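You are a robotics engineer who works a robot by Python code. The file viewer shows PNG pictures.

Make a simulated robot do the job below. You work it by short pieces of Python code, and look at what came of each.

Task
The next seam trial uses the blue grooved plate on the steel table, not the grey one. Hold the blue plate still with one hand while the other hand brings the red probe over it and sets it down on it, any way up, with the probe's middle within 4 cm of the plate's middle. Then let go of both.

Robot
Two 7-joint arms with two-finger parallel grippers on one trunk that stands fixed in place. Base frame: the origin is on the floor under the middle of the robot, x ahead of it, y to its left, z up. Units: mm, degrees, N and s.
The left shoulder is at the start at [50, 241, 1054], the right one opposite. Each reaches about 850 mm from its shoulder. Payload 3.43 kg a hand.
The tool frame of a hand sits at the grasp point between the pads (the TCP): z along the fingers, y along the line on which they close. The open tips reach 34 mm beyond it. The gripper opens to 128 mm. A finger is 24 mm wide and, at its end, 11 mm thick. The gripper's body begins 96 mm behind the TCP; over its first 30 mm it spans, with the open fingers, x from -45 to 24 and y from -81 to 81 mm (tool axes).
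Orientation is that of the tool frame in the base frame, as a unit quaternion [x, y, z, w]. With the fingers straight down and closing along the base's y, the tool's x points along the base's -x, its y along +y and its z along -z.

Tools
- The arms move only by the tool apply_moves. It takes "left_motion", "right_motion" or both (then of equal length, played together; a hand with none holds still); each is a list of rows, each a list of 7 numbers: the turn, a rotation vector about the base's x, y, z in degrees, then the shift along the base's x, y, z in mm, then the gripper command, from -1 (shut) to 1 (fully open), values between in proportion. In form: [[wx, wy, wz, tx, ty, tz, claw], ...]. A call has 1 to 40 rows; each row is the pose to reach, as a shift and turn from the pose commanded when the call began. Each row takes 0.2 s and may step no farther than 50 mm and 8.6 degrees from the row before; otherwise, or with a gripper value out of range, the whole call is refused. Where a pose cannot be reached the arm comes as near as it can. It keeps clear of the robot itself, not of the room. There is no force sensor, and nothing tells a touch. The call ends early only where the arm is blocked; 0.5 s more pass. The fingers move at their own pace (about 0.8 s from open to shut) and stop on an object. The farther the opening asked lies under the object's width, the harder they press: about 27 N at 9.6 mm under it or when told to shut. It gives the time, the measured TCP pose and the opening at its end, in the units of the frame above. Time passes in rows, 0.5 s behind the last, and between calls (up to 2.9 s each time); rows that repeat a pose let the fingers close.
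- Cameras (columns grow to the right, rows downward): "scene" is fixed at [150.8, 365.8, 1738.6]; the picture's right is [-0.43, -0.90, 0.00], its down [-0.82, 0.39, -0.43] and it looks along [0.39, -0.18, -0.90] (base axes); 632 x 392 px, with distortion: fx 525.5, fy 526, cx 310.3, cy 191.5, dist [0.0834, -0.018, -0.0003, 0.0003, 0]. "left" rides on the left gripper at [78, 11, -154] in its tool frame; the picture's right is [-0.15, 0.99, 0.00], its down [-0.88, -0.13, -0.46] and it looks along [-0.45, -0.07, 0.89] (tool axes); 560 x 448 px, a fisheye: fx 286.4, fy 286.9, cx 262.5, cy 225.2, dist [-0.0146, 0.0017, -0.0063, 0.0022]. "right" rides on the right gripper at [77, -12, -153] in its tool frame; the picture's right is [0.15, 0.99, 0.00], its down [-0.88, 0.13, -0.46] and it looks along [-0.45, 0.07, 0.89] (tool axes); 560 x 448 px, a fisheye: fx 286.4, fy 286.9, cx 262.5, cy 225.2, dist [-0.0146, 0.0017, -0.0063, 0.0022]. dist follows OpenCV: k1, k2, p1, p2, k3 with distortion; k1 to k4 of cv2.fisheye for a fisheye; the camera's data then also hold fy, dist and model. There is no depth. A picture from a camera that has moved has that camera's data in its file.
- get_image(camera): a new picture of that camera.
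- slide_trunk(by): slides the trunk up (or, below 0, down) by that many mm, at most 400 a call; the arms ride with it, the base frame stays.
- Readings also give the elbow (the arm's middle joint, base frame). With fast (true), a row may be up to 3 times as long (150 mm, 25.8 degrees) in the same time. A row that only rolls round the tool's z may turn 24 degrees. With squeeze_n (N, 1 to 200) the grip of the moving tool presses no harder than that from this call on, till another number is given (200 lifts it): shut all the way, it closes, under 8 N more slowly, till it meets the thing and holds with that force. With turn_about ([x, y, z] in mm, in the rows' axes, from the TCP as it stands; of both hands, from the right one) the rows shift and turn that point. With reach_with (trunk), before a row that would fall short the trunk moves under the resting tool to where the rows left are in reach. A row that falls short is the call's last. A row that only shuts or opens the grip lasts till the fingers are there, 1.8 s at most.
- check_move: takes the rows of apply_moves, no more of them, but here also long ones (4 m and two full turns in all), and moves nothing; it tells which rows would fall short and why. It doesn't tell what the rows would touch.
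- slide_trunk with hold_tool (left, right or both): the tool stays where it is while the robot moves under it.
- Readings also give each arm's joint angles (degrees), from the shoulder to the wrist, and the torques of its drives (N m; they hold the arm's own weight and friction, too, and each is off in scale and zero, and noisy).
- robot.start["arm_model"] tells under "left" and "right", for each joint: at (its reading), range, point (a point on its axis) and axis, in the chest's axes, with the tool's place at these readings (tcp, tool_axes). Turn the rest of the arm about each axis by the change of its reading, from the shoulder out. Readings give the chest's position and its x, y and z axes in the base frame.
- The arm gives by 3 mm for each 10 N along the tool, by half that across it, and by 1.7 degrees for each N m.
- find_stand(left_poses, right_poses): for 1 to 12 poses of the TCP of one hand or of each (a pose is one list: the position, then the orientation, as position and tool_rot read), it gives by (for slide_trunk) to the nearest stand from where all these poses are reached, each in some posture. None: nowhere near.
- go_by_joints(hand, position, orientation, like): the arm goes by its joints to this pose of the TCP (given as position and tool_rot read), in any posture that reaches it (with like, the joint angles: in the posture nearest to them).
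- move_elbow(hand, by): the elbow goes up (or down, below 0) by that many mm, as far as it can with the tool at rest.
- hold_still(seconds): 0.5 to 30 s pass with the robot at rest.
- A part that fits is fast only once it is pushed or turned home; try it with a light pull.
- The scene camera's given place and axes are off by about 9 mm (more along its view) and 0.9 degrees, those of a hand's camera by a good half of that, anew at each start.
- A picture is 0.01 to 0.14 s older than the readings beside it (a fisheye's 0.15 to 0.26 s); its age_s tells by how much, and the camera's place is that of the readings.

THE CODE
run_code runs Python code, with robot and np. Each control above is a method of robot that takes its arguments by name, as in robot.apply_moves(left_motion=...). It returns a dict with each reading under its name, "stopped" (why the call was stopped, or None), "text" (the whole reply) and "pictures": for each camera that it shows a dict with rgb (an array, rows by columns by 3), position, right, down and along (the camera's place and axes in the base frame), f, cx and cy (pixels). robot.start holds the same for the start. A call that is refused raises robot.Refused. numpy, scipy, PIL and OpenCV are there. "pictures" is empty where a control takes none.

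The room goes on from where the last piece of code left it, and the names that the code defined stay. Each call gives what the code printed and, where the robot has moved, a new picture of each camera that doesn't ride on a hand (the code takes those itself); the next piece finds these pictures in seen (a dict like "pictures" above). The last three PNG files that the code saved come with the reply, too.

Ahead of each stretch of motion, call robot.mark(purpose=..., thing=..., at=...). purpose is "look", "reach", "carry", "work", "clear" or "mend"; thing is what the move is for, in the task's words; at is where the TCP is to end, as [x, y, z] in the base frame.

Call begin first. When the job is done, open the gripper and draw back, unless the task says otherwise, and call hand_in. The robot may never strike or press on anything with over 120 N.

Request:
begin()

```text
The code runs in /workdir/runs/start0.
time_s: 0.0
left_position: [336.8, 403.1, 1031.8]
left_tool_rot: [0.0, 1.0, 0.0, 0.0]
left_finger_gap: 127.6
left_joint angles: [2.1, 118.6, 18.9, 107.5, 124.0, -99.3, 24.7]
left_joint torques: [5.72, 8.83, 4.8, -3.25, 0.0, 0.0, -0.03]
left_elbow: [61.9, 512.3, 1208.0]
right_position: [371.5, -16.6, 1069.4]
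right_tool_rot: [0.001, 1.0, 0.001, 0.0]
right_finger_gap: 128.3
right_joint angles: [113.5, 12.2, -71.3, 88.1, -65.8, 112.7, -95.3]
right_joint torques: [8.85, 0.76, 5.94, -0.17, -0.04, -0.02, -0.1]
right_elbow: [329.9, -291.0, 1184.7]
trunk travel left (down, up): [-225.0, 176.0]
chest position: [-0.1, -0.7, 1054.1]
chest axes: [[1.0, 0.0004, 0.0], [-0.0004, 1.0, 0.0], [0.0, 0.0, 1.0]]
at 0 s; pictures: scene
```

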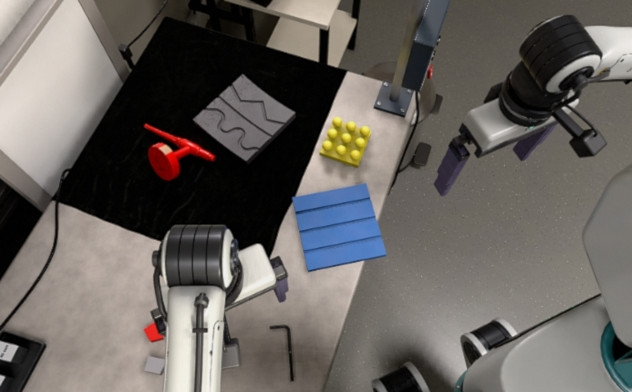

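```python
from PIL import Image
import cv2, json
print(robot.start.keys())
print(robot.start['arm_model'])
print(robot.start['text'])
P={}
for c in ['scene','left','right']:
    r=robot.get_image(camera=c)
    p=r['pictures'][c]; P[c]=p
    print(c,{k:v for k,v in p.items() if k!='rgb'})
    im=Image.fromarray(p['rgb']); im.resize((im.width*2,im.height*2),Image.LANCZOS).save(c+'0.png')
```

```text
dict_keys(['stopped', 'text', 'time_s', 'left_position', 'left_tool_rot', 'left_finger_gap', 'left_joint angles', 'left_joint torques', 'left_elbow', 'right_position', 'right_tool_rot', 'right_finger_gap', 'right_joint angles', 'right_joint torques', 'right_elbow', 'trunk travel left (down, up)', 'chest position', 'chest axes', 'pictures', 'arm_model'])
{'left': {'at': [2.11, 118.56, 18.91, 107.46, 123.97, -99.28, 24.66], 'range': [[-66.0, 170.0], [-23.0, 147.0], [-147.0, 147.0], [2.0, 144.0], [-164.0, 164.0], [-115.0, 115.0], [-172.0, 172.0]], 'point': [[50.0, 176.8, 0.0], [50.0, 241.2, 0.0], [48.4, 322.8, 44.4], [63.2, 510.3, 154.5], [154.6, 486.7, 181.0], [337.6, 402.8, 213.9], [337.6, 402.8, 158.9]], 'axis': [[0.0, -1.0, 0.0], [0.9993, 0.0, 0.0368], [0.0176, -0.8783, -0.4777], [0.3544, 0.4522, -0.8184], [-0.8971, 0.4114, -0.1612], [-0.4168, -0.909, 0.0], [0.0, 0.0, 1.0]], 'slides': [False, False, False, False, False, False, False], 'tcp': [337.6, 402.8, -22.1], 'tool_axes': [[-1.0, -0.0005, 0.0], [-0.0005, 1.0, 0.0], [0.0, 0.0, -1.0]]}, 'right': {'at': [113.53, 12.24, -71.28, 88.14, -65.82, 112.73, -95.29], 'range': [[-66.0, 170.0], [-23.0, 147.0], [-147.0, 147.0], [2.0, 144.0], [-164.0, 164.0], [-115.0, 115.0], [-172.0, 172.0]], 'point': [[50.0, -176.7, 0.0], [50.0, -241.1, 0.0], [133.3, -260.9, 36.3], [328.9, -288.3, 128.4], [354.9, -205.0, 173.1], [372.3, -17.7, 252.0],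 [372.3, -17.7, 197.0]], 'axis': [[0.0, -1.0, 0.0], [0.3993, 0.0, -0.9168], [0.896, -0.2119, 0.3902], [-0.4405, -0.3136, 0.8412], [0.085, 0.9182, 0.3868], [-0.9957, 0.0923, -0.0001], [0.0001, 0.0005, -1.0]], 'slides': [False, False, False, False, False, False, False], 'tcp': [372.3, -17.6, 16.0], 'tool_axes': [[-1.0, 0.0001, -0.0001], [0.0001, 1.0, 0.0005], [0.0001, 0.0005, -1.0]]}}
time_s: 0.0
left_position: [336.8, 403.1, 1031.8]
left_tool_rot: [0.0, 1.0, 0.0, 0.0]
left_finger_gap: 127.6
left_joint angles: [2.1, 118.6, 18.9, 107.5, 124.0, -99.3, 24.7]
left_joint torques: [5.72, 8.83, 4.8, -3.25, 0.0, 0.0, -0.03]
left_elbow: [61.9, 512.3, 1208.0]
right_position: [371.5, -16.6, 1069.4]
right_tool_rot: [0.001, 1.0, 0.001, 0.0]
right_finger_gap: 128.3
right_joint angles: [113.5, 12.2, -71.3, 88.1, -65.8, 112.7, -95.3]
right_joint torques: [8.85, 0.76, 5.94, -0.17, -0.04, -0.02, -0.1]
right_elbow: [329.9, -291.0, 1184.7]
trunk travel left (down, up): [-225.0, 176.0]
chest position: [-0.1, -0.7, 1054.1]
chest axes: [[1.0, 0.0004, 0.0], [-0.0004, 1.0, 0.0], [0.0, 0.0, 1.0]]
scene {'position': array([ 150.8,  365.8, 1738.6]), 'right': array([-0.4275, -0.904 ,  0.    ]), 'down': array([-0.8177,  0.3867, -0.4264]), 'along': array([ 0.3854, -0.1823, -0.9046]), 'f': 525.5, 'cx': 310.3, 'cy': 191.5, 'fy': 526.0, 'dist': array([ 0.0834, -0.018 , -0.0003,  0.0003,  0.    ]), 'model': 'radial', 'age_s': 0.05}
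left {'position': array([ 259.9,  414.7, 1186.7]), 'right': array([ 1.441e-01,  9.896e-01, -5.000e-04]), 'down': array([ 0.8813, -0.1281,  0.4549]), 'along': array([ 0.4501, -0.066 , -0.8905]), 'f': 286.4, 'cx': 262.5, 'cy': 225.2, 'fy': 286.9, 'dist': array([-0.0146,  0.0017, -0.0063,  0.0022]), 'model': 'fisheye', 'age_s': 0.179}
right {'position': array([ 294.8,  -28.9, 1222. ]), 'right': array([-1.463e-01,  9.893e-01, -5.000e-04]), 'down': array([0.8804, 0.1304, 0.4559]), 'along': array([ 0.4511,  0.0663, -0.89  ]), 'f': 286.4, 'cx': 262.5, 'cy': 225.2, 'fy': 286.9, 'dist': array([-0.0146,  0.0017, -0.0063,  0.0022]), 'model': 'fisheye', 'age_s': 0.214}
at 0 s; pictures: scene0.png, left0.png, right0.png
```

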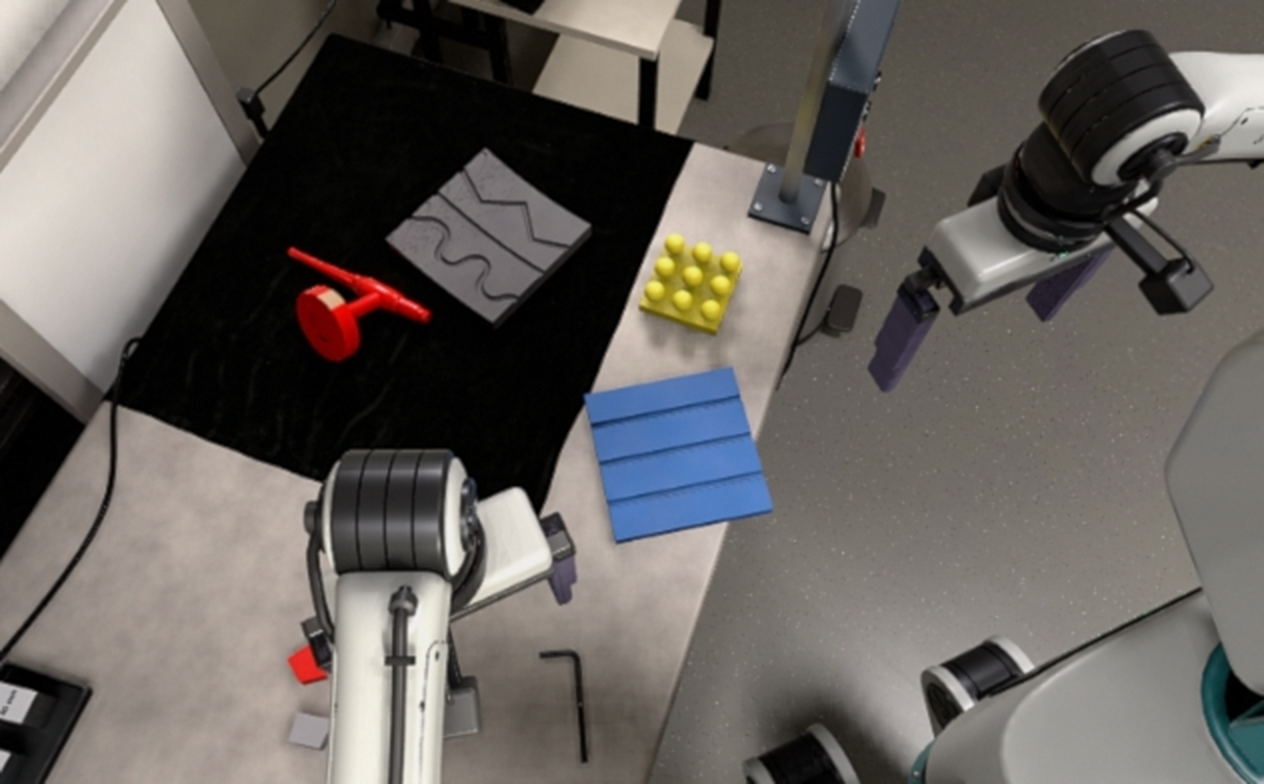

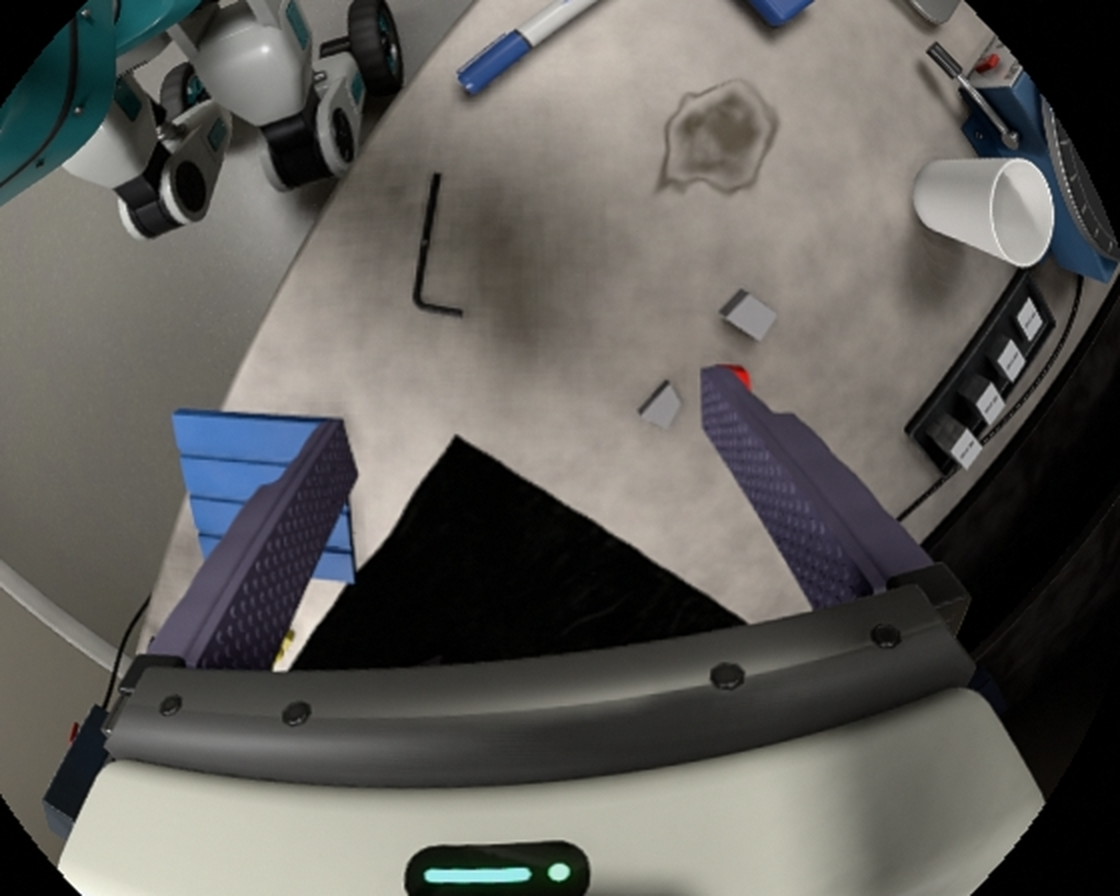

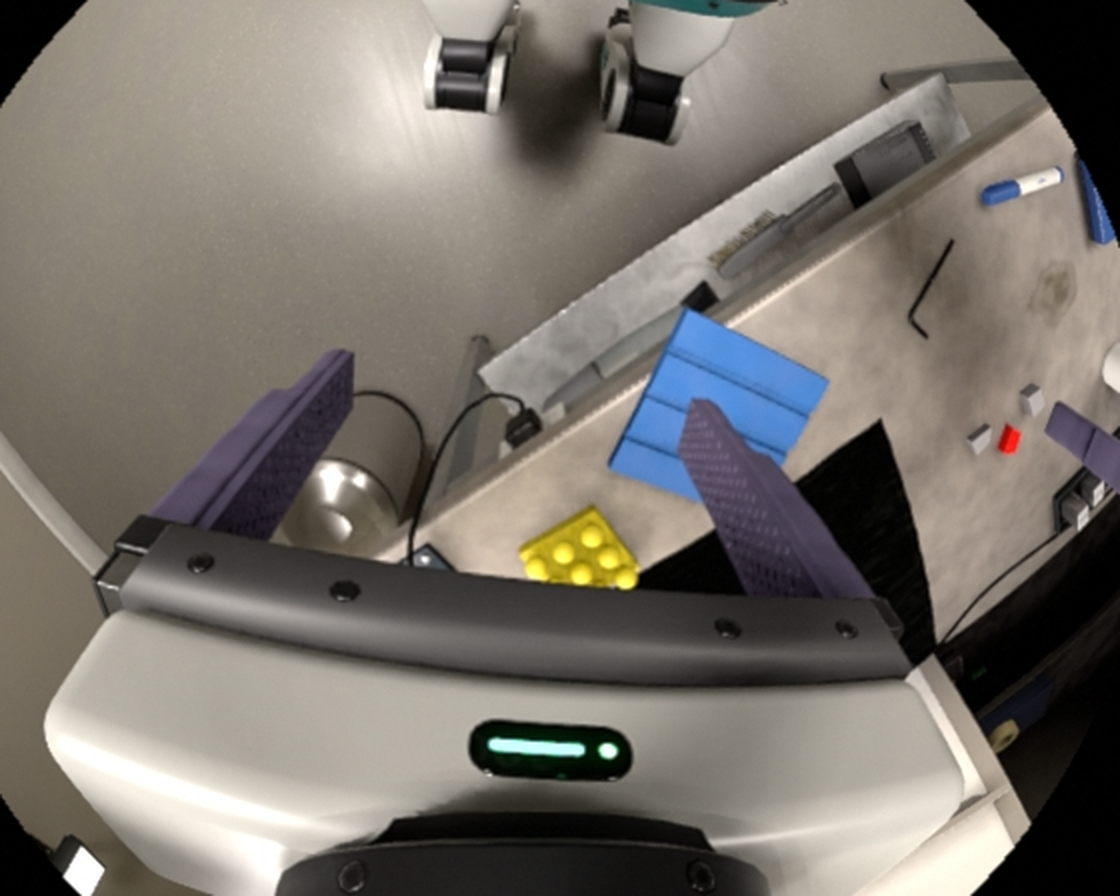

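```python
from scipy.spatial.transform import Rotation as R
def ray(p,u,v):
    K=np.array([[p['f'],0,p['cx']],[0,p['fy'],p['cy']],[0,0,1.]])
    pt=np.array([[[u,v]]],float)
    if p['model']=='fisheye': n=cv2.fisheye.undistortPoints(pt,K,np.array(p['dist'],float))[0,0]
    else: n=cv2.undistortPoints(pt,K,np.array(p['dist'],float))[0,0]
    d=n[0]*np.array(p['right'])+n[1]*np.array(p['down'])+np.array(p['along'])
    return np.array(p['position'],float),d/np.linalg.norm(d)
def proj(p,X):
    X=np.atleast_2d(np.array(X,float))-p['position']
    c=np.stack([X@p['right'],X@p['down'],X@p['along']],1)
    K=np.array([[p['f'],0,p['cx']],[0,p['fy'],p['cy']],[0,0,1.]])
    if p['model']=='fisheye': return cv2.fisheye.projectPoints(c[None],np.zeros(3),np.zeros(3),K,np.array(p['dist'],float))[0][0]
    return cv2.projectPoints(c,np.zeros(3),np.zeros(3),K,np.array(p['dist'],float))[0][:,0]
def onz(p,u,v,z):
    o,d=ray(p,u,v); return o+d*(z-o[2])/d[2]
def tri(obs):
    A=np.zeros((3,3));b=np.zeros(3);rs=[ray(*o) for o in obs]
    for o,d in rs:
        M=np.eye(3)-np.outer(d,d);A+=M;b+=M@o
    X=np.linalg.solve(A,b)
    return X.round(1),[round(float(np.linalg.norm(np.cross(X-o,d))),1) for o,d in rs]
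from PIL import ImageDraw
def crop(p,box,s,name,pts=None,gamma=1.0):
    rgb=p['rgb']
    if gamma!=1: rgb=(255*(rgb/255.)**gamma).astype(np.uint8)
    im=Image.fromarray(rgb).crop(box); im=im.resize((im.width*s,im.height*s),Image.BICUBIC)
    d=ImageDraw.Draw(im)
    st=10 if s>=5 else 20
    for u in range(-(-box[0]//st)*st,box[2],st):
        x=(u-box[0]+.5)*s; d.line([x,0,x,8],fill=(0,255,0)); d.text((x+2,8),str(u),fill=(0,255,0))
    for v in range(-(-box[1]//st)*st,box[3],st):
        y=(v-box[1]+.5)*s; d.line([0,y,8,y],fill=(0,255,0)); d.text((10,y-5),str(v),fill=(0,255,0))
    if pts is not None:
        for u,v in pts:
            x=(u-box[0]+.5)*s;y=(v-box[1]+.5)*s; d.ellipse([x-2,y-2,x+2,y+2],outline=(0,255,255))
    im.save(name)
crop(P['scene'],(130,105,230,195),10,'a.png',gamma=0.7)
crop(P['scene'],(280,170,400,285),8,'b.png')
crop(P['right'],(295,140,425,265),8,'c.png')
```

```text
at 0 s; pictures: a.png, b.png, c.png
```

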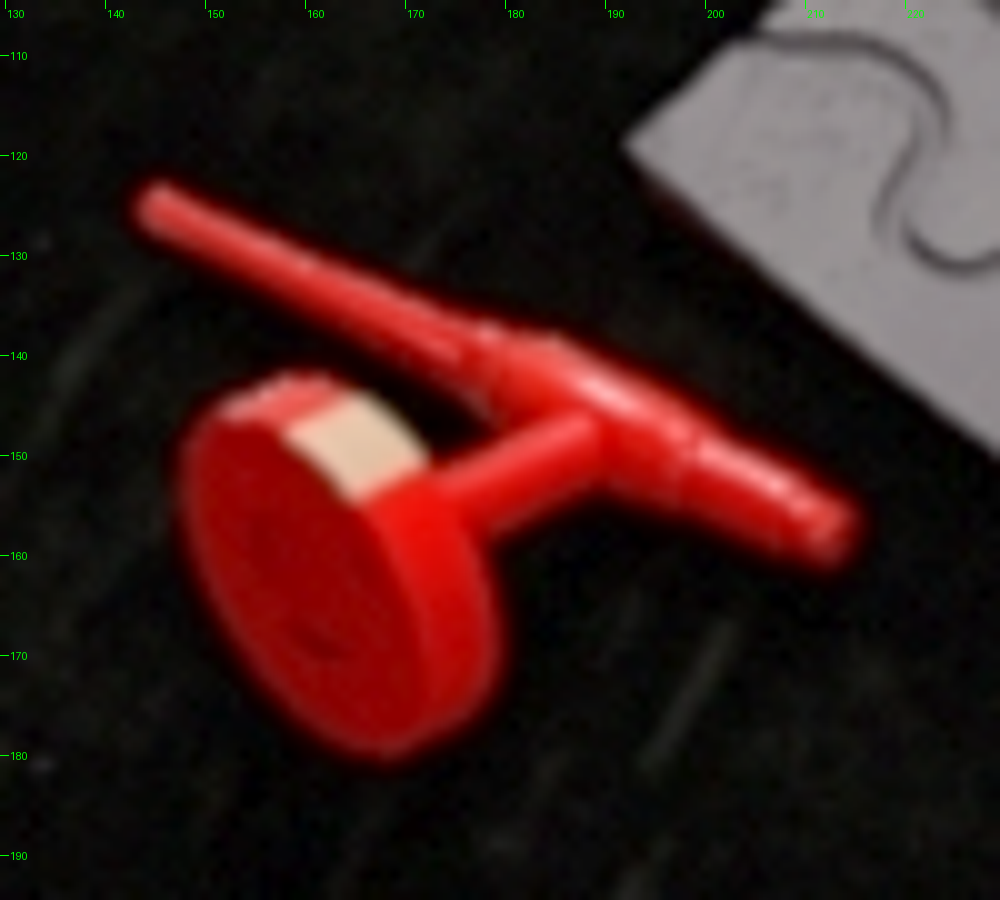

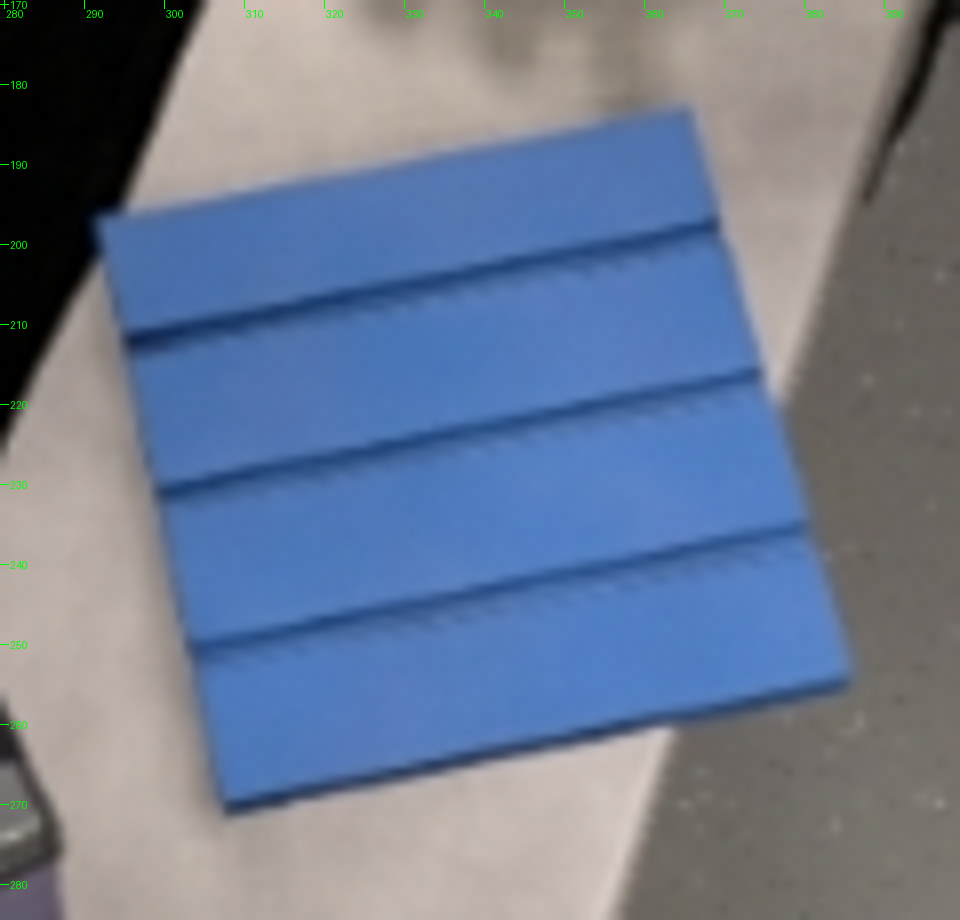

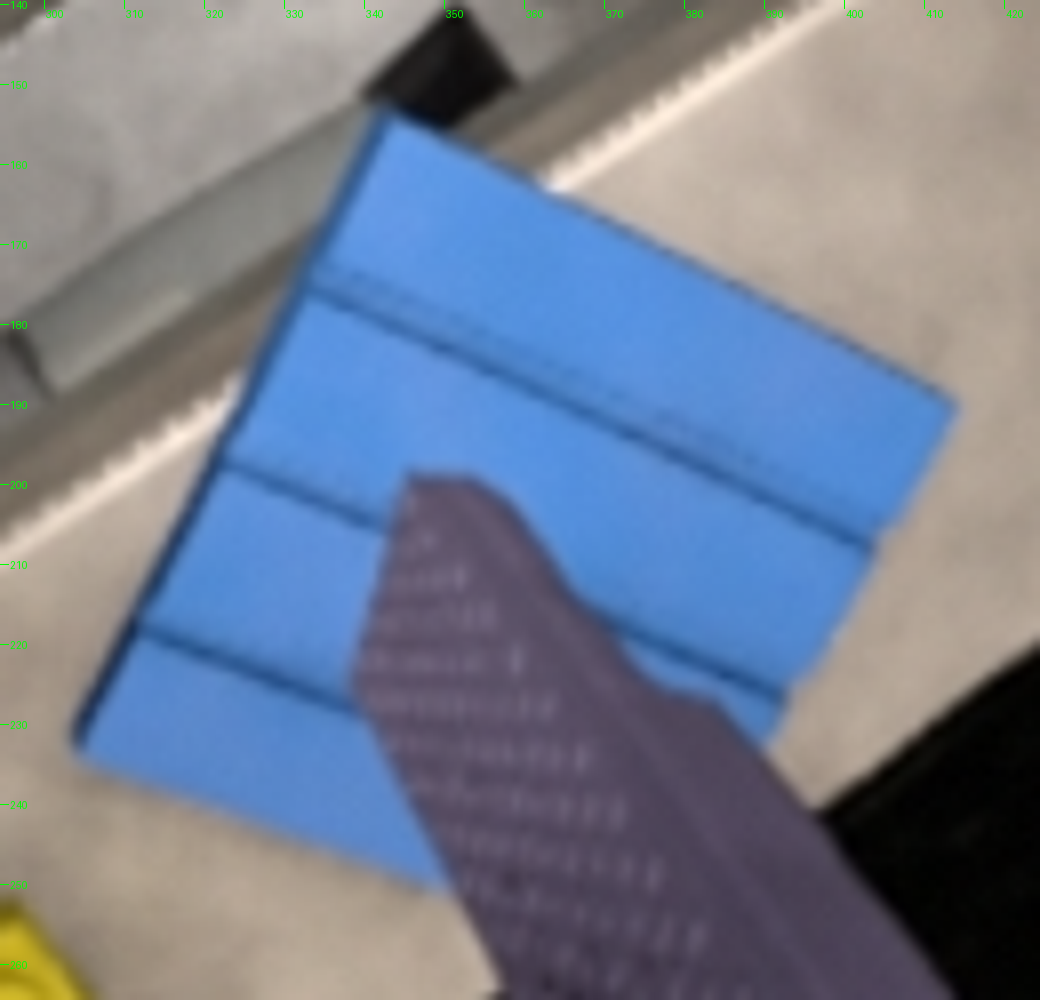

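```python
crop(P['left'],(75,190,245,345),6,'a.png')
S,L,Rr=P['scene'],P['left'],P['right']
print('A overhang',tri([(S,386,254),(Rr,343.5,153.5),(L,87,206.5)]),tri([(S,386,254),(Rr,343.5,153.5)]),tri([(Rr,343.5,153.5),(L,87,206.5)]))
print('B',tri([(S,307.5,269.5),(Rr,414.3,190.3)]),tri([(S,307.5,269.5),(Rr,414.3,190.3),(L,171.5,210.5)]))
print('C',tri([(S,366,182.5),(Rr,305,233.5)]))
print('D',tri([(S,291.3,196.5),(L,177,291.3)]))
print('key corner',tri([(S,288,327),(Rr,455.5,159.5),(L,208.5,151)]))
print('key end',tri([(S,292,380.5),(Rr,476,120),(L,218.5,87)]))
print('cloth corner',tri([(Rr,440.5,209.5),(L,228,217.5)]))
```

```text
A overhang (array([371.1, 105.8, 809.1]), [1.1, 4.4, 3.6]) (array([369.8, 105.8, 806.6]), [2.6, 2.6]) (array([370.7, 105.2, 809.2]), [4.0, 4.0])
B (array([405.1, 249.8, 804.7]), [2.9, 2.9]) (array([406.9, 251.3, 802.4]), [2.5, 4.1, 2.9])
C (array([512.5,  72.9, 811.1]), [4.1, 4.1])
D (array([551.9, 219.2, 815.8]), [2.5, 2.5])
key corner (array([330.9, 325.8, 795.1]), [2.0, 1.2, 1.9])
key end (array([246.4, 355.1, 791. ]), [2.8, 1.5, 1.9])
cloth corner (array([434.4, 334.7, 791.6]), [4.0, 4.0])
at 0 s; pictures: a.png
```

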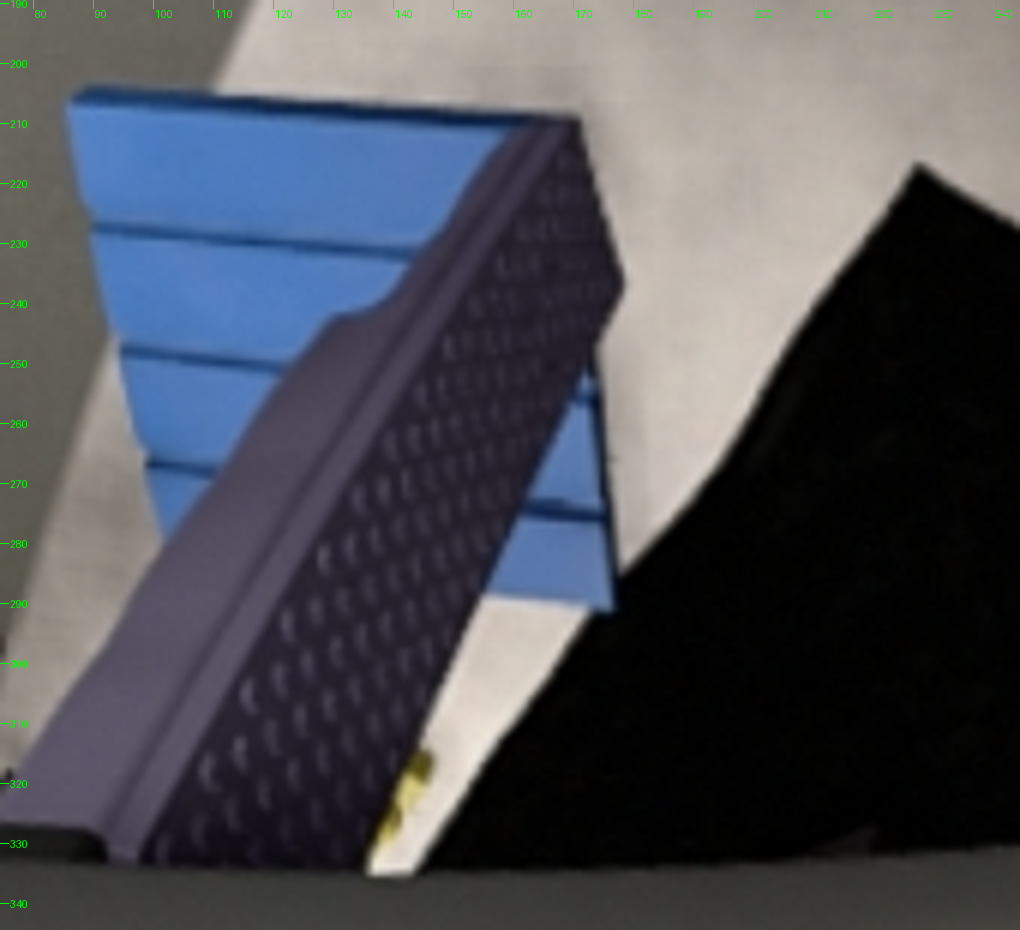

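```python
st=robot.start
def tips(pos,q,gap):
    M=R.from_quat(q).as_matrix();out=[]
    for s in(-1,1):
        for x in(-12,12):
            for t in(0,11):
                out.append(np.array(pos)+M@np.array([x,s*(gap/2+t),34]))
    return np.array(out)
tl=tips(st['left_position'],st['left_tool_rot'],st['left_finger_gap']);tr=tips(st['right_position'],st['right_tool_rot'],st['right_finger_gap'])
crop(S,(420,110,570,210),7,'a.png',proj(S,tr),gamma=.7)
crop(L,(130,170,400,270),5,'b.png',proj(L,tl),gamma=.7)
crop(Rr,(130,160,400,260),5,'c.png',np.vstack([proj(Rr,tr)]),gamma=.7)
for uv in [(323,391),(356,283),(363.5,261),(377.5,220),(387,189)]: print('edge',onz(S,*uv,793).round())
for uv in [(362,163.5),(399,140),(324,188),(295,209)]: print('edgeR',onz(Rr,*uv,793).round())
for n,uv,z in [('tip',(144,125),800),('end',(213,158),803),('junction',(189,146),808),('disc outer',(161,163),833),('disc inner',(167,159),833)]: print(n,onz(S,*uv,z).round())
for uv in [(192,119),(243,74),(296,114),(248,160)]: print('grey',onz(S,*uv,805).round())
for uv in [(320,153),(358,165),(371,133),(332,122)]: print('yellow',onz(S,*uv,810).round())
for uv in [(375,107),(404,116),(382,82)]: print('post',onz(S,*uv,800).round())
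```

```text
edge [212. 314. 793.]
edge [350. 179. 793.]
edge [382. 147. 793.]
edge [443.  84. 793.]
edge [493.  35. 793.]
edgeR [379. 144. 793.]
edgeR [327. 199. 793.]
edgeR [431.  91. 793.]
edgeR [475.  52. 793.]
tip [837. 424. 800.]
end [701. 323. 803.]
junction [745. 357. 808.]
disc outer [716. 419. 833.]
disc inner [719. 406. 833.]
grey [805. 329. 805.]
grey [867. 189. 805.]
grey [724. 128. 805.]
grey [666. 261. 805.]
yellow [616. 124. 810.]
yellow [559.  67. 810.]
yellow [613.   9. 810.]
yellow [671.  70. 810.]
post [671. -33. 800.]
post [625. -77. 800.]
post [722. -77. 800.]
at 0 s; pictures: a.png, b.png, c.png
```

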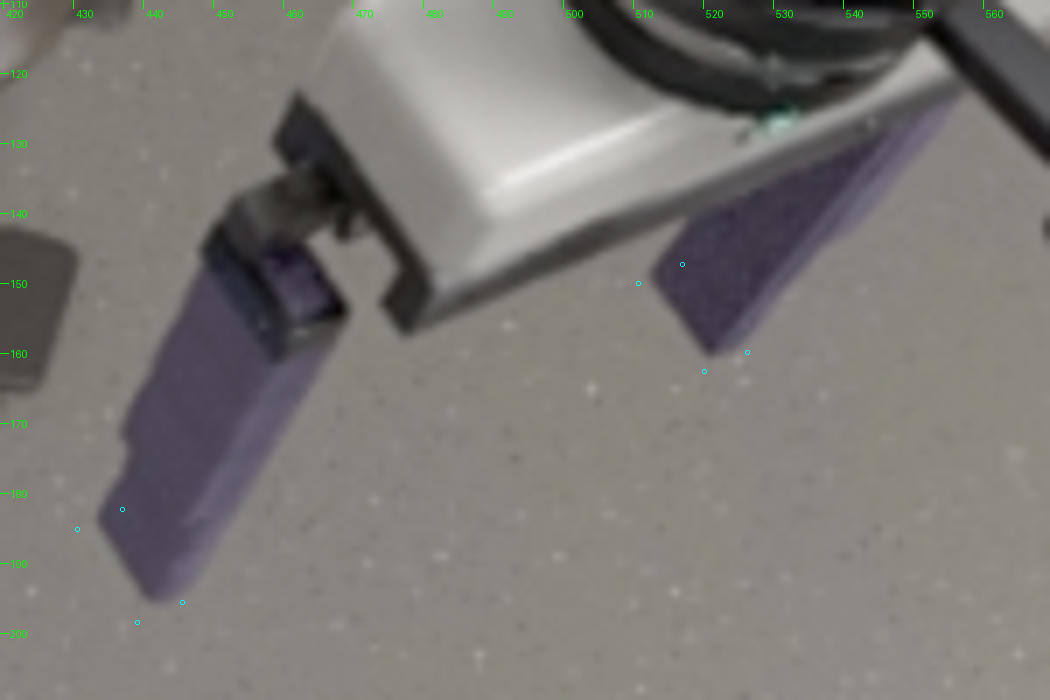

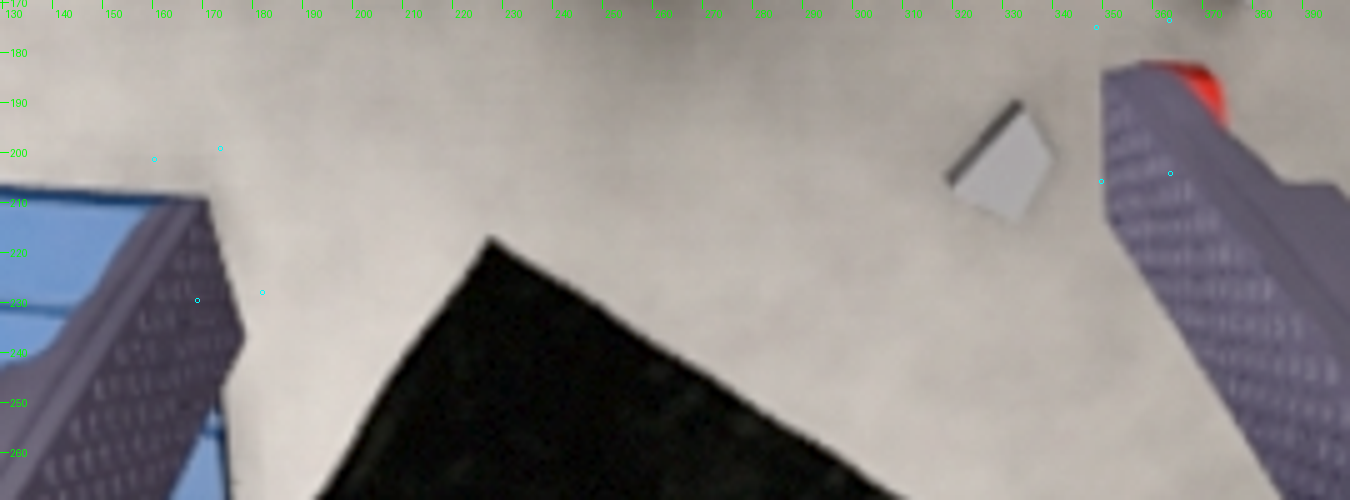

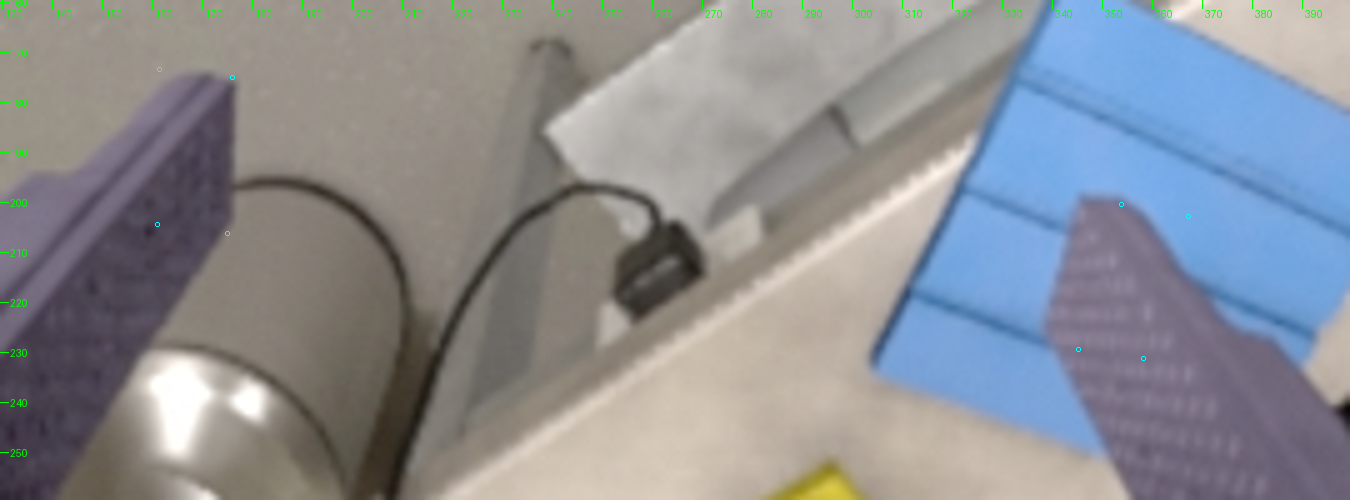

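```python
from scipy.optimize import least_squares
def snap(c):
    r=robot.get_image(camera=c);p=r['pictures'][c];p['cam']=c
    return p
for c in P:P[c]['cam']=c
def corr(p,d):
    q=dict(p);M=np.stack([p['right'],p['down'],p['along']],1)
    U,_,Vt=np.linalg.svd(M);M=U@Vt
    q['position']=np.array(p['position'])+M@d[:3]
    M2=M@R.from_rotvec(np.radians(d[3:6])).as_matrix()
    q['right'],q['down'],q['along']=M2.T
    return q
def toolpt(hand,rd,v): return np.array(rd[hand+'_position'])+R.from_quat(rd[hand+'_tool_rot']).apply(v)
# observations: (picture, name or callable(params), u, v, sigma)
def fing(hand,rd,sx,sy,t=0): return lambda g: toolpt(hand,rd,[sx*g['w'],sy*(rd[hand+'_finger_gap']/2+t),g['tz']])
def plate(a,b,top=1):
    def f(g):
        c,s=np.cos(np.radians(g['pa'])),np.sin(np.radians(g['pa']))
        return np.array([g['px']+(a*c*g['pw']-b*s*g['ph'])/2,g['py']+(a*s*g['pw']+b*c*g['ph'])/2,g['zt']+top*g['th']])
    return f
def pt(n): return lambda g: np.array([g[n+'x'],g[n+'y'],g[n+'z']])
def tpt(n,h=0): return lambda g: np.array([g[n+'x'],g[n+'y'],g['zt']+h])
G={'w':(11,1),'tz':(34,1),'px':(460,99),'py':(162,99),'pa':(-13,99),'pw':(150,20),'ph':(150,20),'zt':(793,99),'th':(11,5)}
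def addpt(n,X):
    for k,v in zip('xyz',X):G[n+k]=(v,500)
addpt('k1',(331,326,795));addpt('k2',(246,355,793));addpt('k3',(344,360,793));addpt('cl',(434,334,792))
OBS=[(L,fing('left',st,1,-1),171,209.5,1),(L,fing('left',st,-1,-1),178.5,237,1),(L,fing('left',st,1,1),350,184,1),(L,fing('left',st,-1,1),351,213,1),
(Rr,fing('right',st,1,-1),176.5,175.5,1),(Rr,fing('right',st,-1,-1),176,203.5,1),(Rr,fing('right',st,1,1),345.5,199,1),(Rr,fing('right',st,-1,1),338.5,225,1),
(S,fing('right',st,-1,-1),512.5,148.5,1),(S,fing('right',st,1,-1),521,160.5,1),(S,fing('right',st,-1,1,7),433.5,183.5,1.5),(S,fing('right',st,1,1,7),441,195.5,1.5),
(S,plate(-1,-1),386,253.7,.6),(S,plate(-1,1),307.3,269.5,.6),(S,plate(1,-1),366,182.5,.6),(S,plate(1,1),291.2,196.5,.6),(S,plate(-1,1,0),307.7,271.7,.8),
(Rr,plate(-1,-1),343.5,153.5,.6),(Rr,plate(-1,1),414.3,190.3,.6),(Rr,plate(1,-1),305,234,.6),(Rr,plate(-1,-1,0),341.3,152.5,1),(Rr,plate(1,-1,0),303,232,1),
(L,plate(-1,-1),85.5,206.7,.6),(L,plate(1,1),177,291.3,.6),(L,plate(-1,-1,0),88.5,203.7,.8),
(S,tpt('k1',2),288,327,1.2),(Rr,tpt('k1',2),455.5,159.5,1.2),(L,tpt('k1',2),208.5,151,1.2),
(S,tpt('k2',2),292,380.5,1),(Rr,tpt('k2',2),476,120,1),(L,tpt('k2',2),218.5,87,1),
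(S,tpt('k3',2),270,327.3,1),(Rr,tpt('k3',2),463.5,168.5,1),(L,tpt('k3',2),231,156.5,1),
(Rr,tpt('cl',1),440.5,209.3,1),(L,tpt('cl',1),227.7,216.7,1)]
EXTRA=[]
def solve(verbose=True):
    global g,D
    keys=list(G);x0=np.r_[[G[k][0] for k in keys],np.zeros(18)].astype(float)
    sig=np.r_[[G[k][1] for k in keys],[5,5,7,.55,.55,.55],[3,3,4,.35,.35,.35]*2]
    def unpack(x): return dict(zip(keys,x)),{c:x[len(keys)+6*i:len(keys)+6*i+6] for i,c in enumerate(['scene','left','right'])}
    def res(x):
        g,D=unpack(x);out=[];cache={}
        for p,f,u,v,s in OBS:
            if id(p) not in cache:cache[id(p)]=corr(p,D[p['cam']])
            out+=list((proj(cache[id(p)],f(g))[0]-[u,v])/s)
        for e in EXTRA: out+=list(np.atleast_1d(e(g,D)))
        return np.r_[out,(x-x0)/sig]
    r=least_squares(res,x0,x_scale=np.minimum(sig,5),loss='soft_l1',f_scale=2);g,D=unpack(r.x)
    sd=np.sqrt(np.diag(np.linalg.inv(r.jac.T@r.jac)))
    if verbose:
        print({k:(round(float(g[k]),1),round(float(s),1)) for k,s in zip(keys,sd) if s<100});print({c:d.round(2) for c,d in D.items()})
        print(r.fun[:2*len(OBS)].reshape(-1,2).round(1).tolist())
solve()
C=lambda p:corr(p,D[p['cam']])
for a,b in[(-1,-1),(-1,1),(1,1),(1,-1)]:print(plate(a,b)(g).round(1))
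for uv in [(323,391),(356,283),(363.5,261),(377.5,220),(387,189)]: print('edge',onz(C(S),*uv,g['zt']).round())
for uv in [(362,163.5),(399,140),(324,188),(295,209)]: print('edgeR',onz(C(Rr),*uv,g['zt']).round())
for uv in [(110,204),(93,246)]: print('edgeL',onz(C(L),*uv,g['zt']).round())
```

```text
{'w': (11.2, 0.3), 'tz': (34.2, 1.0), 'px': (457.1, 1.4), 'py': (167.6, 1.0), 'pa': (-13.0, 0.3), 'pw': (150.2, 1.1), 'ph': (149.7, 0.9), 'zt': (798.5, 3.0), 'th': (11.1, 1.5), 'k1x': (325.5, 1.6), 'k1y': (332.3, 1.5), 'k2x': (241.8, 1.4), 'k2y': (360.9, 1.4), 'k3x': (338.0, 1.5), 'k3y': (360.9, 1.4), 'clx': (427.1, 2.0), 'cly': (339.5, 1.6)}
{'scene': array([-0.95, -3.03, -7.73, -0.53, -0.19, -0.2 ]), 'left': array([ 0.22, -6.15,  5.3 ,  0.17,  0.13,  0.18]), 'right': array([  1.92,   1.93, -10.28,  -0.11,   0.19,   0.1 ])}
[[-0.3, -0.4], [0.4, -0.7], [0.3, 0.1], [-0.1, 0.4], [0.2, -0.0], [-0.3, -0.4], [0.4, 0.2], [0.0, 0.1], [-0.4, -0.0], [-0.3, -0.3], [0.7, -0.9], [0.9, -0.6], [0.5, -0.0], [0.2, 0.8], [-0.2, -0.2], [0.6, 0.6], [-0.3, -0.0], [0.3, 1.4], [0.7, -0.1], [-2.0, 0.4], [0.5, 0.2], [-0.0, -0.9], [0.2, -0.2], [-0.1, -0.3], [0.6, 0.2], [-0.9, -0.2], [-0.4, -1.1], [-0.1, 0.2], [-0.4, -0.1], [0.4, 0.0], [-0.5, -0.1], [-0.8, -0.1], [0.0, -0.4], [-0.4, 0.1], [0.4, -0.6], [-0.1, 0.6]]
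[367.1 111.6 809.5]
[400.8 257.5 809.5]
[547.2 223.6 809.5]
[513.4  77.8 809.5]
edge [205. 320. 798.]
edge [344. 186. 798.]
edge [375. 154. 798.]
edge [437.  91. 798.]
edge [487.  43. 798.]
edgeR [378. 150. 798.]
edgeR [325. 205. 798.]
edgeR [430.  96. 798.]
edgeR [474.  56. 798.]
edgeL [375. 154. 798.]
edgeL [445.  84. 798.]
at 0 s; pictures: none, as the robot has not moved
```

```python
from scipy import ndimage as ndi
def redmask(p,box,s=4,thr=None):
    a=p['rgb'][box[1]:box[3],box[0]:box[2]].astype(np.float32)
    a=cv2.resize(a,None,fx=s,fy=s,interpolation=cv2.INTER_CUBIC)
    m=(a[...,0]>(thr or 85))&(a[...,0]>a[...,2]*1.15+8)
    lab,n=ndi.label(m);k=np.argmax(np.bincount(lab.ravel())[1:])+1
    m=ndi.binary_fill_holes(lab==k)
    c=max(cv2.findContours(m.astype(np.uint8),cv2.RETR_EXTERNAL,cv2.CHAIN_APPROX_NONE)[0],key=len)[:,0]
    return (c+.5)/s-.5+box[:2]
cS=redmask(S,(130,105,230,195))[::6]
# probe frame: origin = disc middle, e3 = stem axis towards rod, e1 = rod towards thin tip
def frame(m):
    e3=np.array([np.cos(np.radians(m['el']))*np.cos(np.radians(m['az'])),np.cos(np.radians(m['el']))*np.sin(np.radians(m['az'])),np.sin(np.radians(m['el']))])
    h=np.cross([0,0,1],e3);h/=np.linalg.norm(h);u=np.cross(e3,h)
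    e1=h*np.cos(np.radians(m['ro']))+u*np.sin(np.radians(m['ro']))
    return np.array([m['x'],m['y'],m['z']]),e1,np.cross(e3,e1),e3
def cyls(m):
    o,e1,e2,e3=frame(m);J=o+e3*m['Ls'];a=e1*np.cos(np.radians(m['sk']))+e3*np.sin(np.radians(m['sk']))
    return [(o-e3*m['T']/2,o+e3*m['T']/2,m['Rd']),(o,J,m['rs']),(J,J+a*m['Lt'],m['rt']),(J-a*m['b1'],J+a*m['b2'],m['rb']),(J-a*m['Lr'],J,m['rr'])]
th_=np.linspace(0,2*np.pi,32,endpoint=False)
def cylpts(c):
    A,B,r=c;a=(B-A)/np.linalg.norm(B-A);u=np.cross(a,[0,0,1.]);u/=np.linalg.norm(u);v=np.cross(a,u)
    ring=r*(np.outer(np.cos(th_),u)+np.outer(np.sin(th_),v));return np.vstack([A+ring,B+ring])
from scipy.spatial import ConvexHull
def sdist(p,cs,pts):
    out=[]
    for c in cs:
        H=ConvexHull(proj(p,cylpts(c)));out.append((pts@H.equations[:,:2].T+H.equations[:,2]).max(1))
    return np.min(out,0)
M0=dict(x=(715,99),y=(415,99),z=(835,99),az=(-53,30),el=(-20,30),ro=(0,4),sk=(0,3),Rd=(37,10),T=(18,8),Ls=(65,30),rs=(7,4),Lt=(110,40),rt=(6,3),b1=(20,10),b2=(20,10),rb=(11,4),Lr=(55,20),rr=(8,3))
def fitprobe(views,M0,zc,sz=1.):
    keys=list(M0);x0=np.array([M0[k][0] for k in keys],float);sg=np.array([M0[k][1] for k in keys],float)
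    def res(x):
        m=dict(zip(keys,x));cs=cyls(m);out=[sdist(p,cs,pts)/s for p,pts,s in views]
        lo=[cylpts(c)[:,2].min() for c in cs]
        return np.r_[np.concatenate(out),(lo[0]-zc)/sz,(min(lo[2:])-zc)/sz,(x-x0)/sg]
    r=least_squares(res,x0,loss='soft_l1',diff_step=None,x_scale=1.);return dict(zip(keys,r.x)),r
m,r=fitprobe([(C(S),cS,.7)],M0,g['zt']+1)
print({k:round(float(v),1) for k,v in m.items()},r.cost)
crop(S,(130,105,230,195),10,'a.png',np.vstack([proj(C(S),cylpts(c)) for c in cyls(m)]),gamma=.7)
for c in cyls(m):print(c[0].round(),c[1].round(),round(c[2],1))
```

```text
{'x': 711.7, 'y': 421.5, 'z': 836.4, 'az': -68.3, 'el': -23.3, 'ro': -6.3, 'sk': -14.3, 'Rd': 36.3, 'T': 15.1, 'Ls': 68.5, 'rs': 8.3, 'Lt': 111.3, 'rt': 5.2, 'b1': 16.5, 'b2': 28.2, 'rb': 10.4, 'Lr': 51.2, 'rr': 7.5} 19.947305667977197
[709. 428. 839.] [714. 415. 833.] 36.3
[712. 422. 836.] [735. 363. 809.] 8.3
[735. 363. 809.] [823. 431. 809.] 5.2
[722. 353. 809.] [757. 380. 809.] 10.4
[694. 332. 809.] [735. 363. 809.] 7.5
at 0 s; pictures: a.png
```

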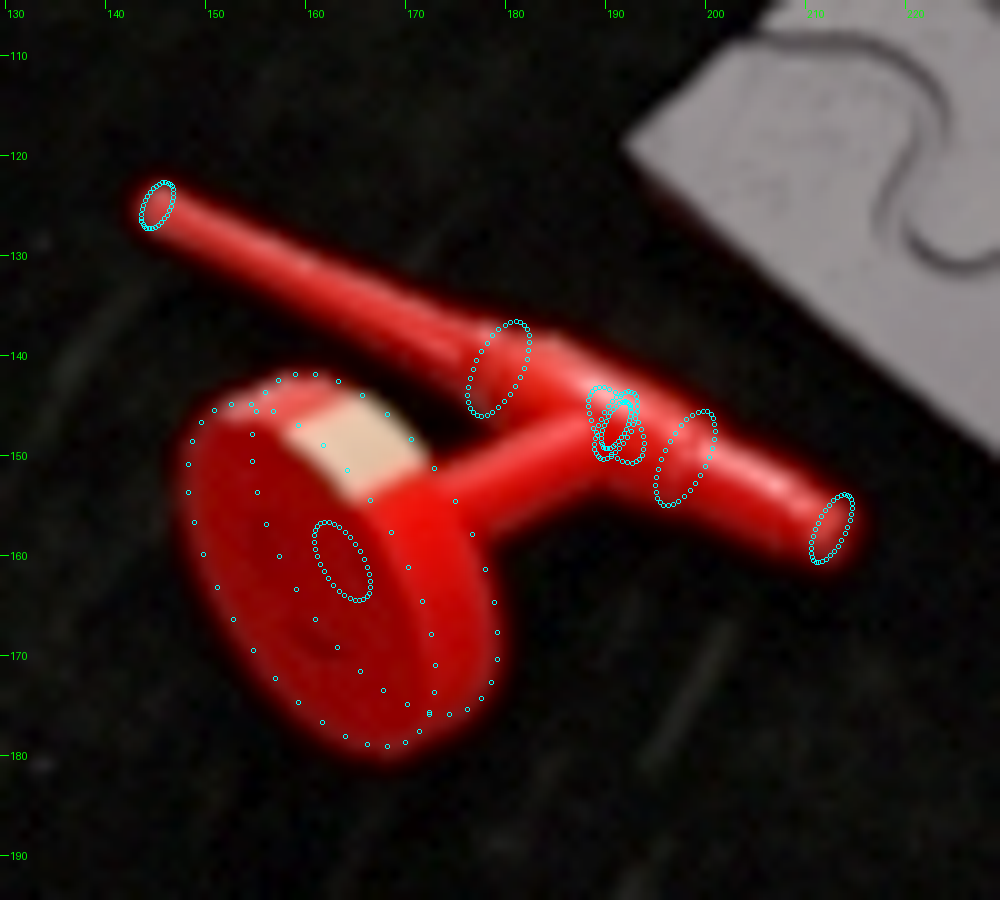

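```python
print('pendant button',tri([(C(S),430,71),(C(L),37,366)]))
def Rot(z,y):
    z=np.array(z,float);z/=np.linalg.norm(z);y=np.array(y,float);y-=z*(y@z);y/=np.linalg.norm(y)
    return R.from_matrix(np.stack([np.cross(y,z),y,z],1))
cmd={h:[np.array(st[h+'_position'],float),R.from_quat(st[h+'_tool_rot']),1.0] for h in('left','right')}
gq=lambda mm:mm/64.-1
def ease(n): 
    t=np.arange(1,n+1)/n; return 0.5*(t*t*(3-2*t))+0.5*t if n>3 else t
def path(start,end,n,ctrl=(),grip=None):
    p0,r0,g0=start;p1,r1,g1=end;pts=[p0,*map(np.array,ctrl),p1];rv=(r1*r0.inv()).as_rotvec();out=[]
    for s in ease(n):
        q=[np.array(a,float) for a in pts]
        while len(q)>1:q=[a*(1-s)+b*s for a,b in zip(q,q[1:])]
        out.append([q[0],R.from_rotvec(rv*s)*r0,g0+(g1-g0)*s])
    return out
def rows(h,poses,base=None):
    p0,r0,_=base or cmd[h]
    return [[*map(float,np.degrees((r*r0.inv()).as_rotvec())),*map(float,p-p0),float(np.clip(gg,-1,1))] for p,r,gg in poses]
def steps(h,poses):
    a=[cmd[h]]+poses
    return round(max(np.linalg.norm(y[0]-x[0]) for x,y in zip(a,a[1:])),1),round(max(np.degrees((y[1]*x[1].inv()).magnitude()) for x,y in zip(a,a[1:])),1)
def go(left=None,right=None,**kw):
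    global last
    a={}
    if left:a['left_motion']=rows('left',left)
    if right:a['right_motion']=rows('right',right)
    last=robot.apply_moves(**a,**kw)
    if left:cmd['left']=list(left[-1])
    if right:cmd['right']=list(right[-1])
    print(last['text']);return last
def grasp_probe(m,beta,depth=44):
    o,e1,e2,e3=frame(m);n=-e3;hz=np.cross([0,0,1],n);hz/=np.linalg.norm(hz);t=np.cross(n,hz)
    h=t*np.cos(np.radians(beta))+hz*np.sin(np.radians(beta))
    return o+h*depth,Rot(-h,n),h
gp,gr,h=grasp_probe(m,35);print(gp,h,gr.as_matrix().round(2))
ap=np.array([1,1,0])/2**.5
rp=np.array([370,103,804.])
Lp=path(cmd['left'],[gp+h*85,gr,gq(60)],18,ctrl=[[520,350,1040]])
print(steps('left',Lp));print(robot.check_move(left_motion=rows('left',Lp+[[gp,gr,0]]))['text'])
for y in(1,-1):
    rr=Rot(ap,[0,0,y]);Rp=path(cmd['right'],[rp-ap*65,rr,gq(56)],18 if y==1 else 24,ctrl=[[300,10,880]])
    print(y,steps('right',Rp));print(robot.check_move(right_motion=rows('right',Rp+[[rp,rr,0]]))['text'])
```

```text
pendant button (array([604.2, -82.5, 964.2]), [1.0, 1.0])
[693.5407783  398.96313603 869.4895688 ] [-0.4129265  -0.51294239  0.75258342] [[-0.84 -0.34  0.41]
 [-0.09  0.85  0.51]
 [-0.53  0.39 -0.75]]
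(np.float64(23.6), np.float64(3.0))
left hand would fall short: row 18, 19 (row 18: joint 1, 2 at its end (1 is at the shoulder); short by 12.0 mm and 1.0 degrees; another posture of the arm reaches the last pose; with reach_with the robot looks for a place from which the rows are in reach)
1 (np.float64(21.3), np.float64(6.8))
right hand would fall short: row 9, 10, 11, 12, 13, 14, 15, 16, 17, 18, 19 (row 9: joint 4 at its end (1 is at the shoulder); short by 8.0 mm and 3.0 degrees; another posture of the arm reaches the last pose; with reach_with the robot looks for a place from which the rows are in reach)
-1 (np.float64(16.0), np.float64(7.7))
right hand would fall short: row 10, 11, 12, 13, 14, 15, 16, 17, 18, 19, 20, 21, 22, 23, 24, 25 (row 10: the arm would meet the robot's body; short by 9.0 mm and 4.0 degrees; another posture of the arm reaches the last pose; with reach_with the robot looks for a place from which the rows are in reach)
at 0 s; pictures: scene
```

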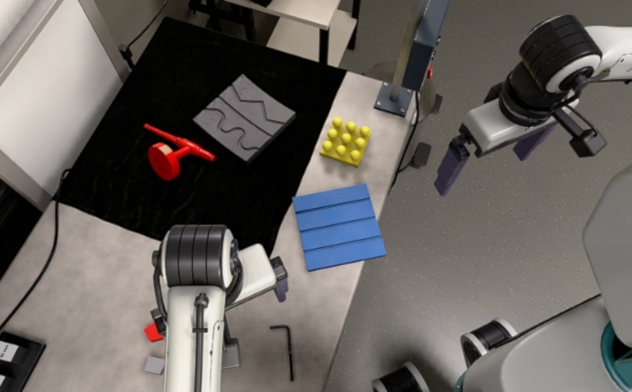

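```python
AM=st['arm_model'];CH=np.array(st['chest position'])
def fk(h,q,dz=0):
    a=AM[h];M=np.eye(3);t=np.zeros(3);pts=[]
    for i in range(7):
        p=np.array(a['point'][i]);pts.append(M@p+t+CH+[0,0,dz])
        Ri=R.from_rotvec(np.radians(q[i]-a['at'][i])*np.array(a['axis'][i])/np.linalg.norm(a['axis'][i])).as_matrix()
        t=t+M@(p-Ri@p);M=M@Ri
    return M@np.array(a['tcp'])+t+CH+[0,0,dz],R.from_matrix(M@np.array(a['tool_axes']).T),pts
def ik(h,p,r,q0,dz=0,w=.02):
    lo,hi=np.array(AM[h]['range']).T;q0=np.clip(q0,lo+.1,hi-.1)
    def f(q):
        P_,R_,_=fk(h,q,dz);return np.r_[P_-p,np.degrees((R_*r.inv()).as_rotvec())*4,w*(q-q0)]
    s=least_squares(f,q0,bounds=(lo,hi),max_nfev=60);return s.x,np.linalg.norm(s.fun[:6])
rng=np.random.default_rng(0)
def sols(h,p,r,n=25,dz=0):
    lo,hi=np.array(AM[h]['range']).T;out=[]
    for i in range(n):
        q,e=ik(h,p,r,rng.uniform(lo,hi) if i else np.array(AM[h]['at']),dz,.005)
        if e<1:out.append((q,min((q-lo).min(),(hi-q).min()),fk(h,q,dz)[2][3]))
    for q,mg,el in sorted(out,key=lambda a:np.abs(a[0]-AM[h]['at']).sum()):print(q.round(),round(mg),el.round())
np.set_printoptions(suppress=True,linewidth=160)
print('left grasp');sols('left',gp,gr,16)
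for y in(1,-1):
    print('right',y);sols('right',rp,Rot(ap,[0,0,y]),16)
```

```text
left grasp
[ 70.  27. -49.  60.  19. -92.  29.] 23 [320. 369. 971.]
[ 86.  33. -83.  60.  45. -84.  43.] 31 [ 319.  394. 1038.]
[ 62.  -8.  24.  60. -49. -81.  -7.] 15 [331. 203. 927.]
[ 114.   22. -147.   60.   91.  -57.   54.] 0 [ 324.  344. 1157.]
[  60.    9.   -8.   60.  161.   92. -172.] 0 [325. 286. 917.]
[ 102.  -23.  116.   60. -130.  -39.   -7.] 0 [ 338.  136. 1106.]
[102. -23. 116.  60.  51.  40. 172.] 0 [ 338.  136. 1105.]
[ 106.  -21.  125.   60. -142.  -36.   -2.] 2 [ 337.  146. 1124.]
[  83.   33.  -77.   60. -140.   85. -139.] 24 [ 319.  393. 1026.]
[  91.   34.  -93.   60. -129.   81. -135.] 34 [ 319.  395. 1056.]
[ 101.   31. -115.   60. -114.   72. -130.] 32 [ 321.  386. 1100.]
right 1
[ -17.    4.  -41.  119. -164.   15. -113.] 0 [ -25. -253.  753.]
[ -21.   -1.  -37.  119. -147.   18. -135.] 17 [ -46. -226.  759.]
[ -25.   -6.  -33.  119. -135.   22. -151.] 17 [ -64. -198.  768.]
[ -32.  -18.  -26.  119. -126.   33. -171.] 1 [ -88. -137.  796.]
[  52.   23. -111.  119.  126.   62.   11.] 25 [ 276. -348.  870.]
[-17.   4. -41. 119.  16. -15.  67.] 25 [ -25. -252.  753.]
[ 24.  27. -83. 119. -56. -41. 172.] 0 [ 170. -363.  794.]
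[-25.  -7. -33. 119.  45. -23.  27.] 16 [ -65. -195.  770.]
[-29. -13. -29. 119.  52. -29.  15.] 10 [ -81. -160.  784.]
[-30. -15. -28. 119.  53. -30.  12.] 8 [ -84. -151.  789.]
right -1
[ 32.  27. -91. 119. -57. -47.  -2.] 25 [ 202. -364.  813.]
[  42.   26. -100.  119.  -56.  -54.    4.] 25 [ 238. -361.  837.]
[  54.   23. -112.  119.  -53.  -64.   12.] 25 [ 282. -345.  875.]
[ -20.    0.  -38.  119.   31.  -17. -132.] 23 [ -42. -231.  758.]
[ -23.   -3.  -35.  119.   39.  -20. -144.] 20 [ -55. -213.  763.]
[  85.   -2. -144.  119.  -36.  -93.   41.] 3 [ 357. -218. 1011.]
[ 17.  25. -75. 119. 125.  35. 165.] 7 [ 138. -356.  779.]
[ 24.  27. -83. 119. 124.  41. 172.] 0 [ 170. -363.  794.]
[  3.  20. -61. 119. 133.  24. 147.] 25 [  75. -332.  758.]
[ -2.  17. -56. 119. 140.  20. 136.] 24 [  50. -317.  753.]
[ -6.  14. -52. 119. 150.  17. 123.] 14 [  30. -304.  750.]
at 0 s; pictures: none, as the robot has not moved
```

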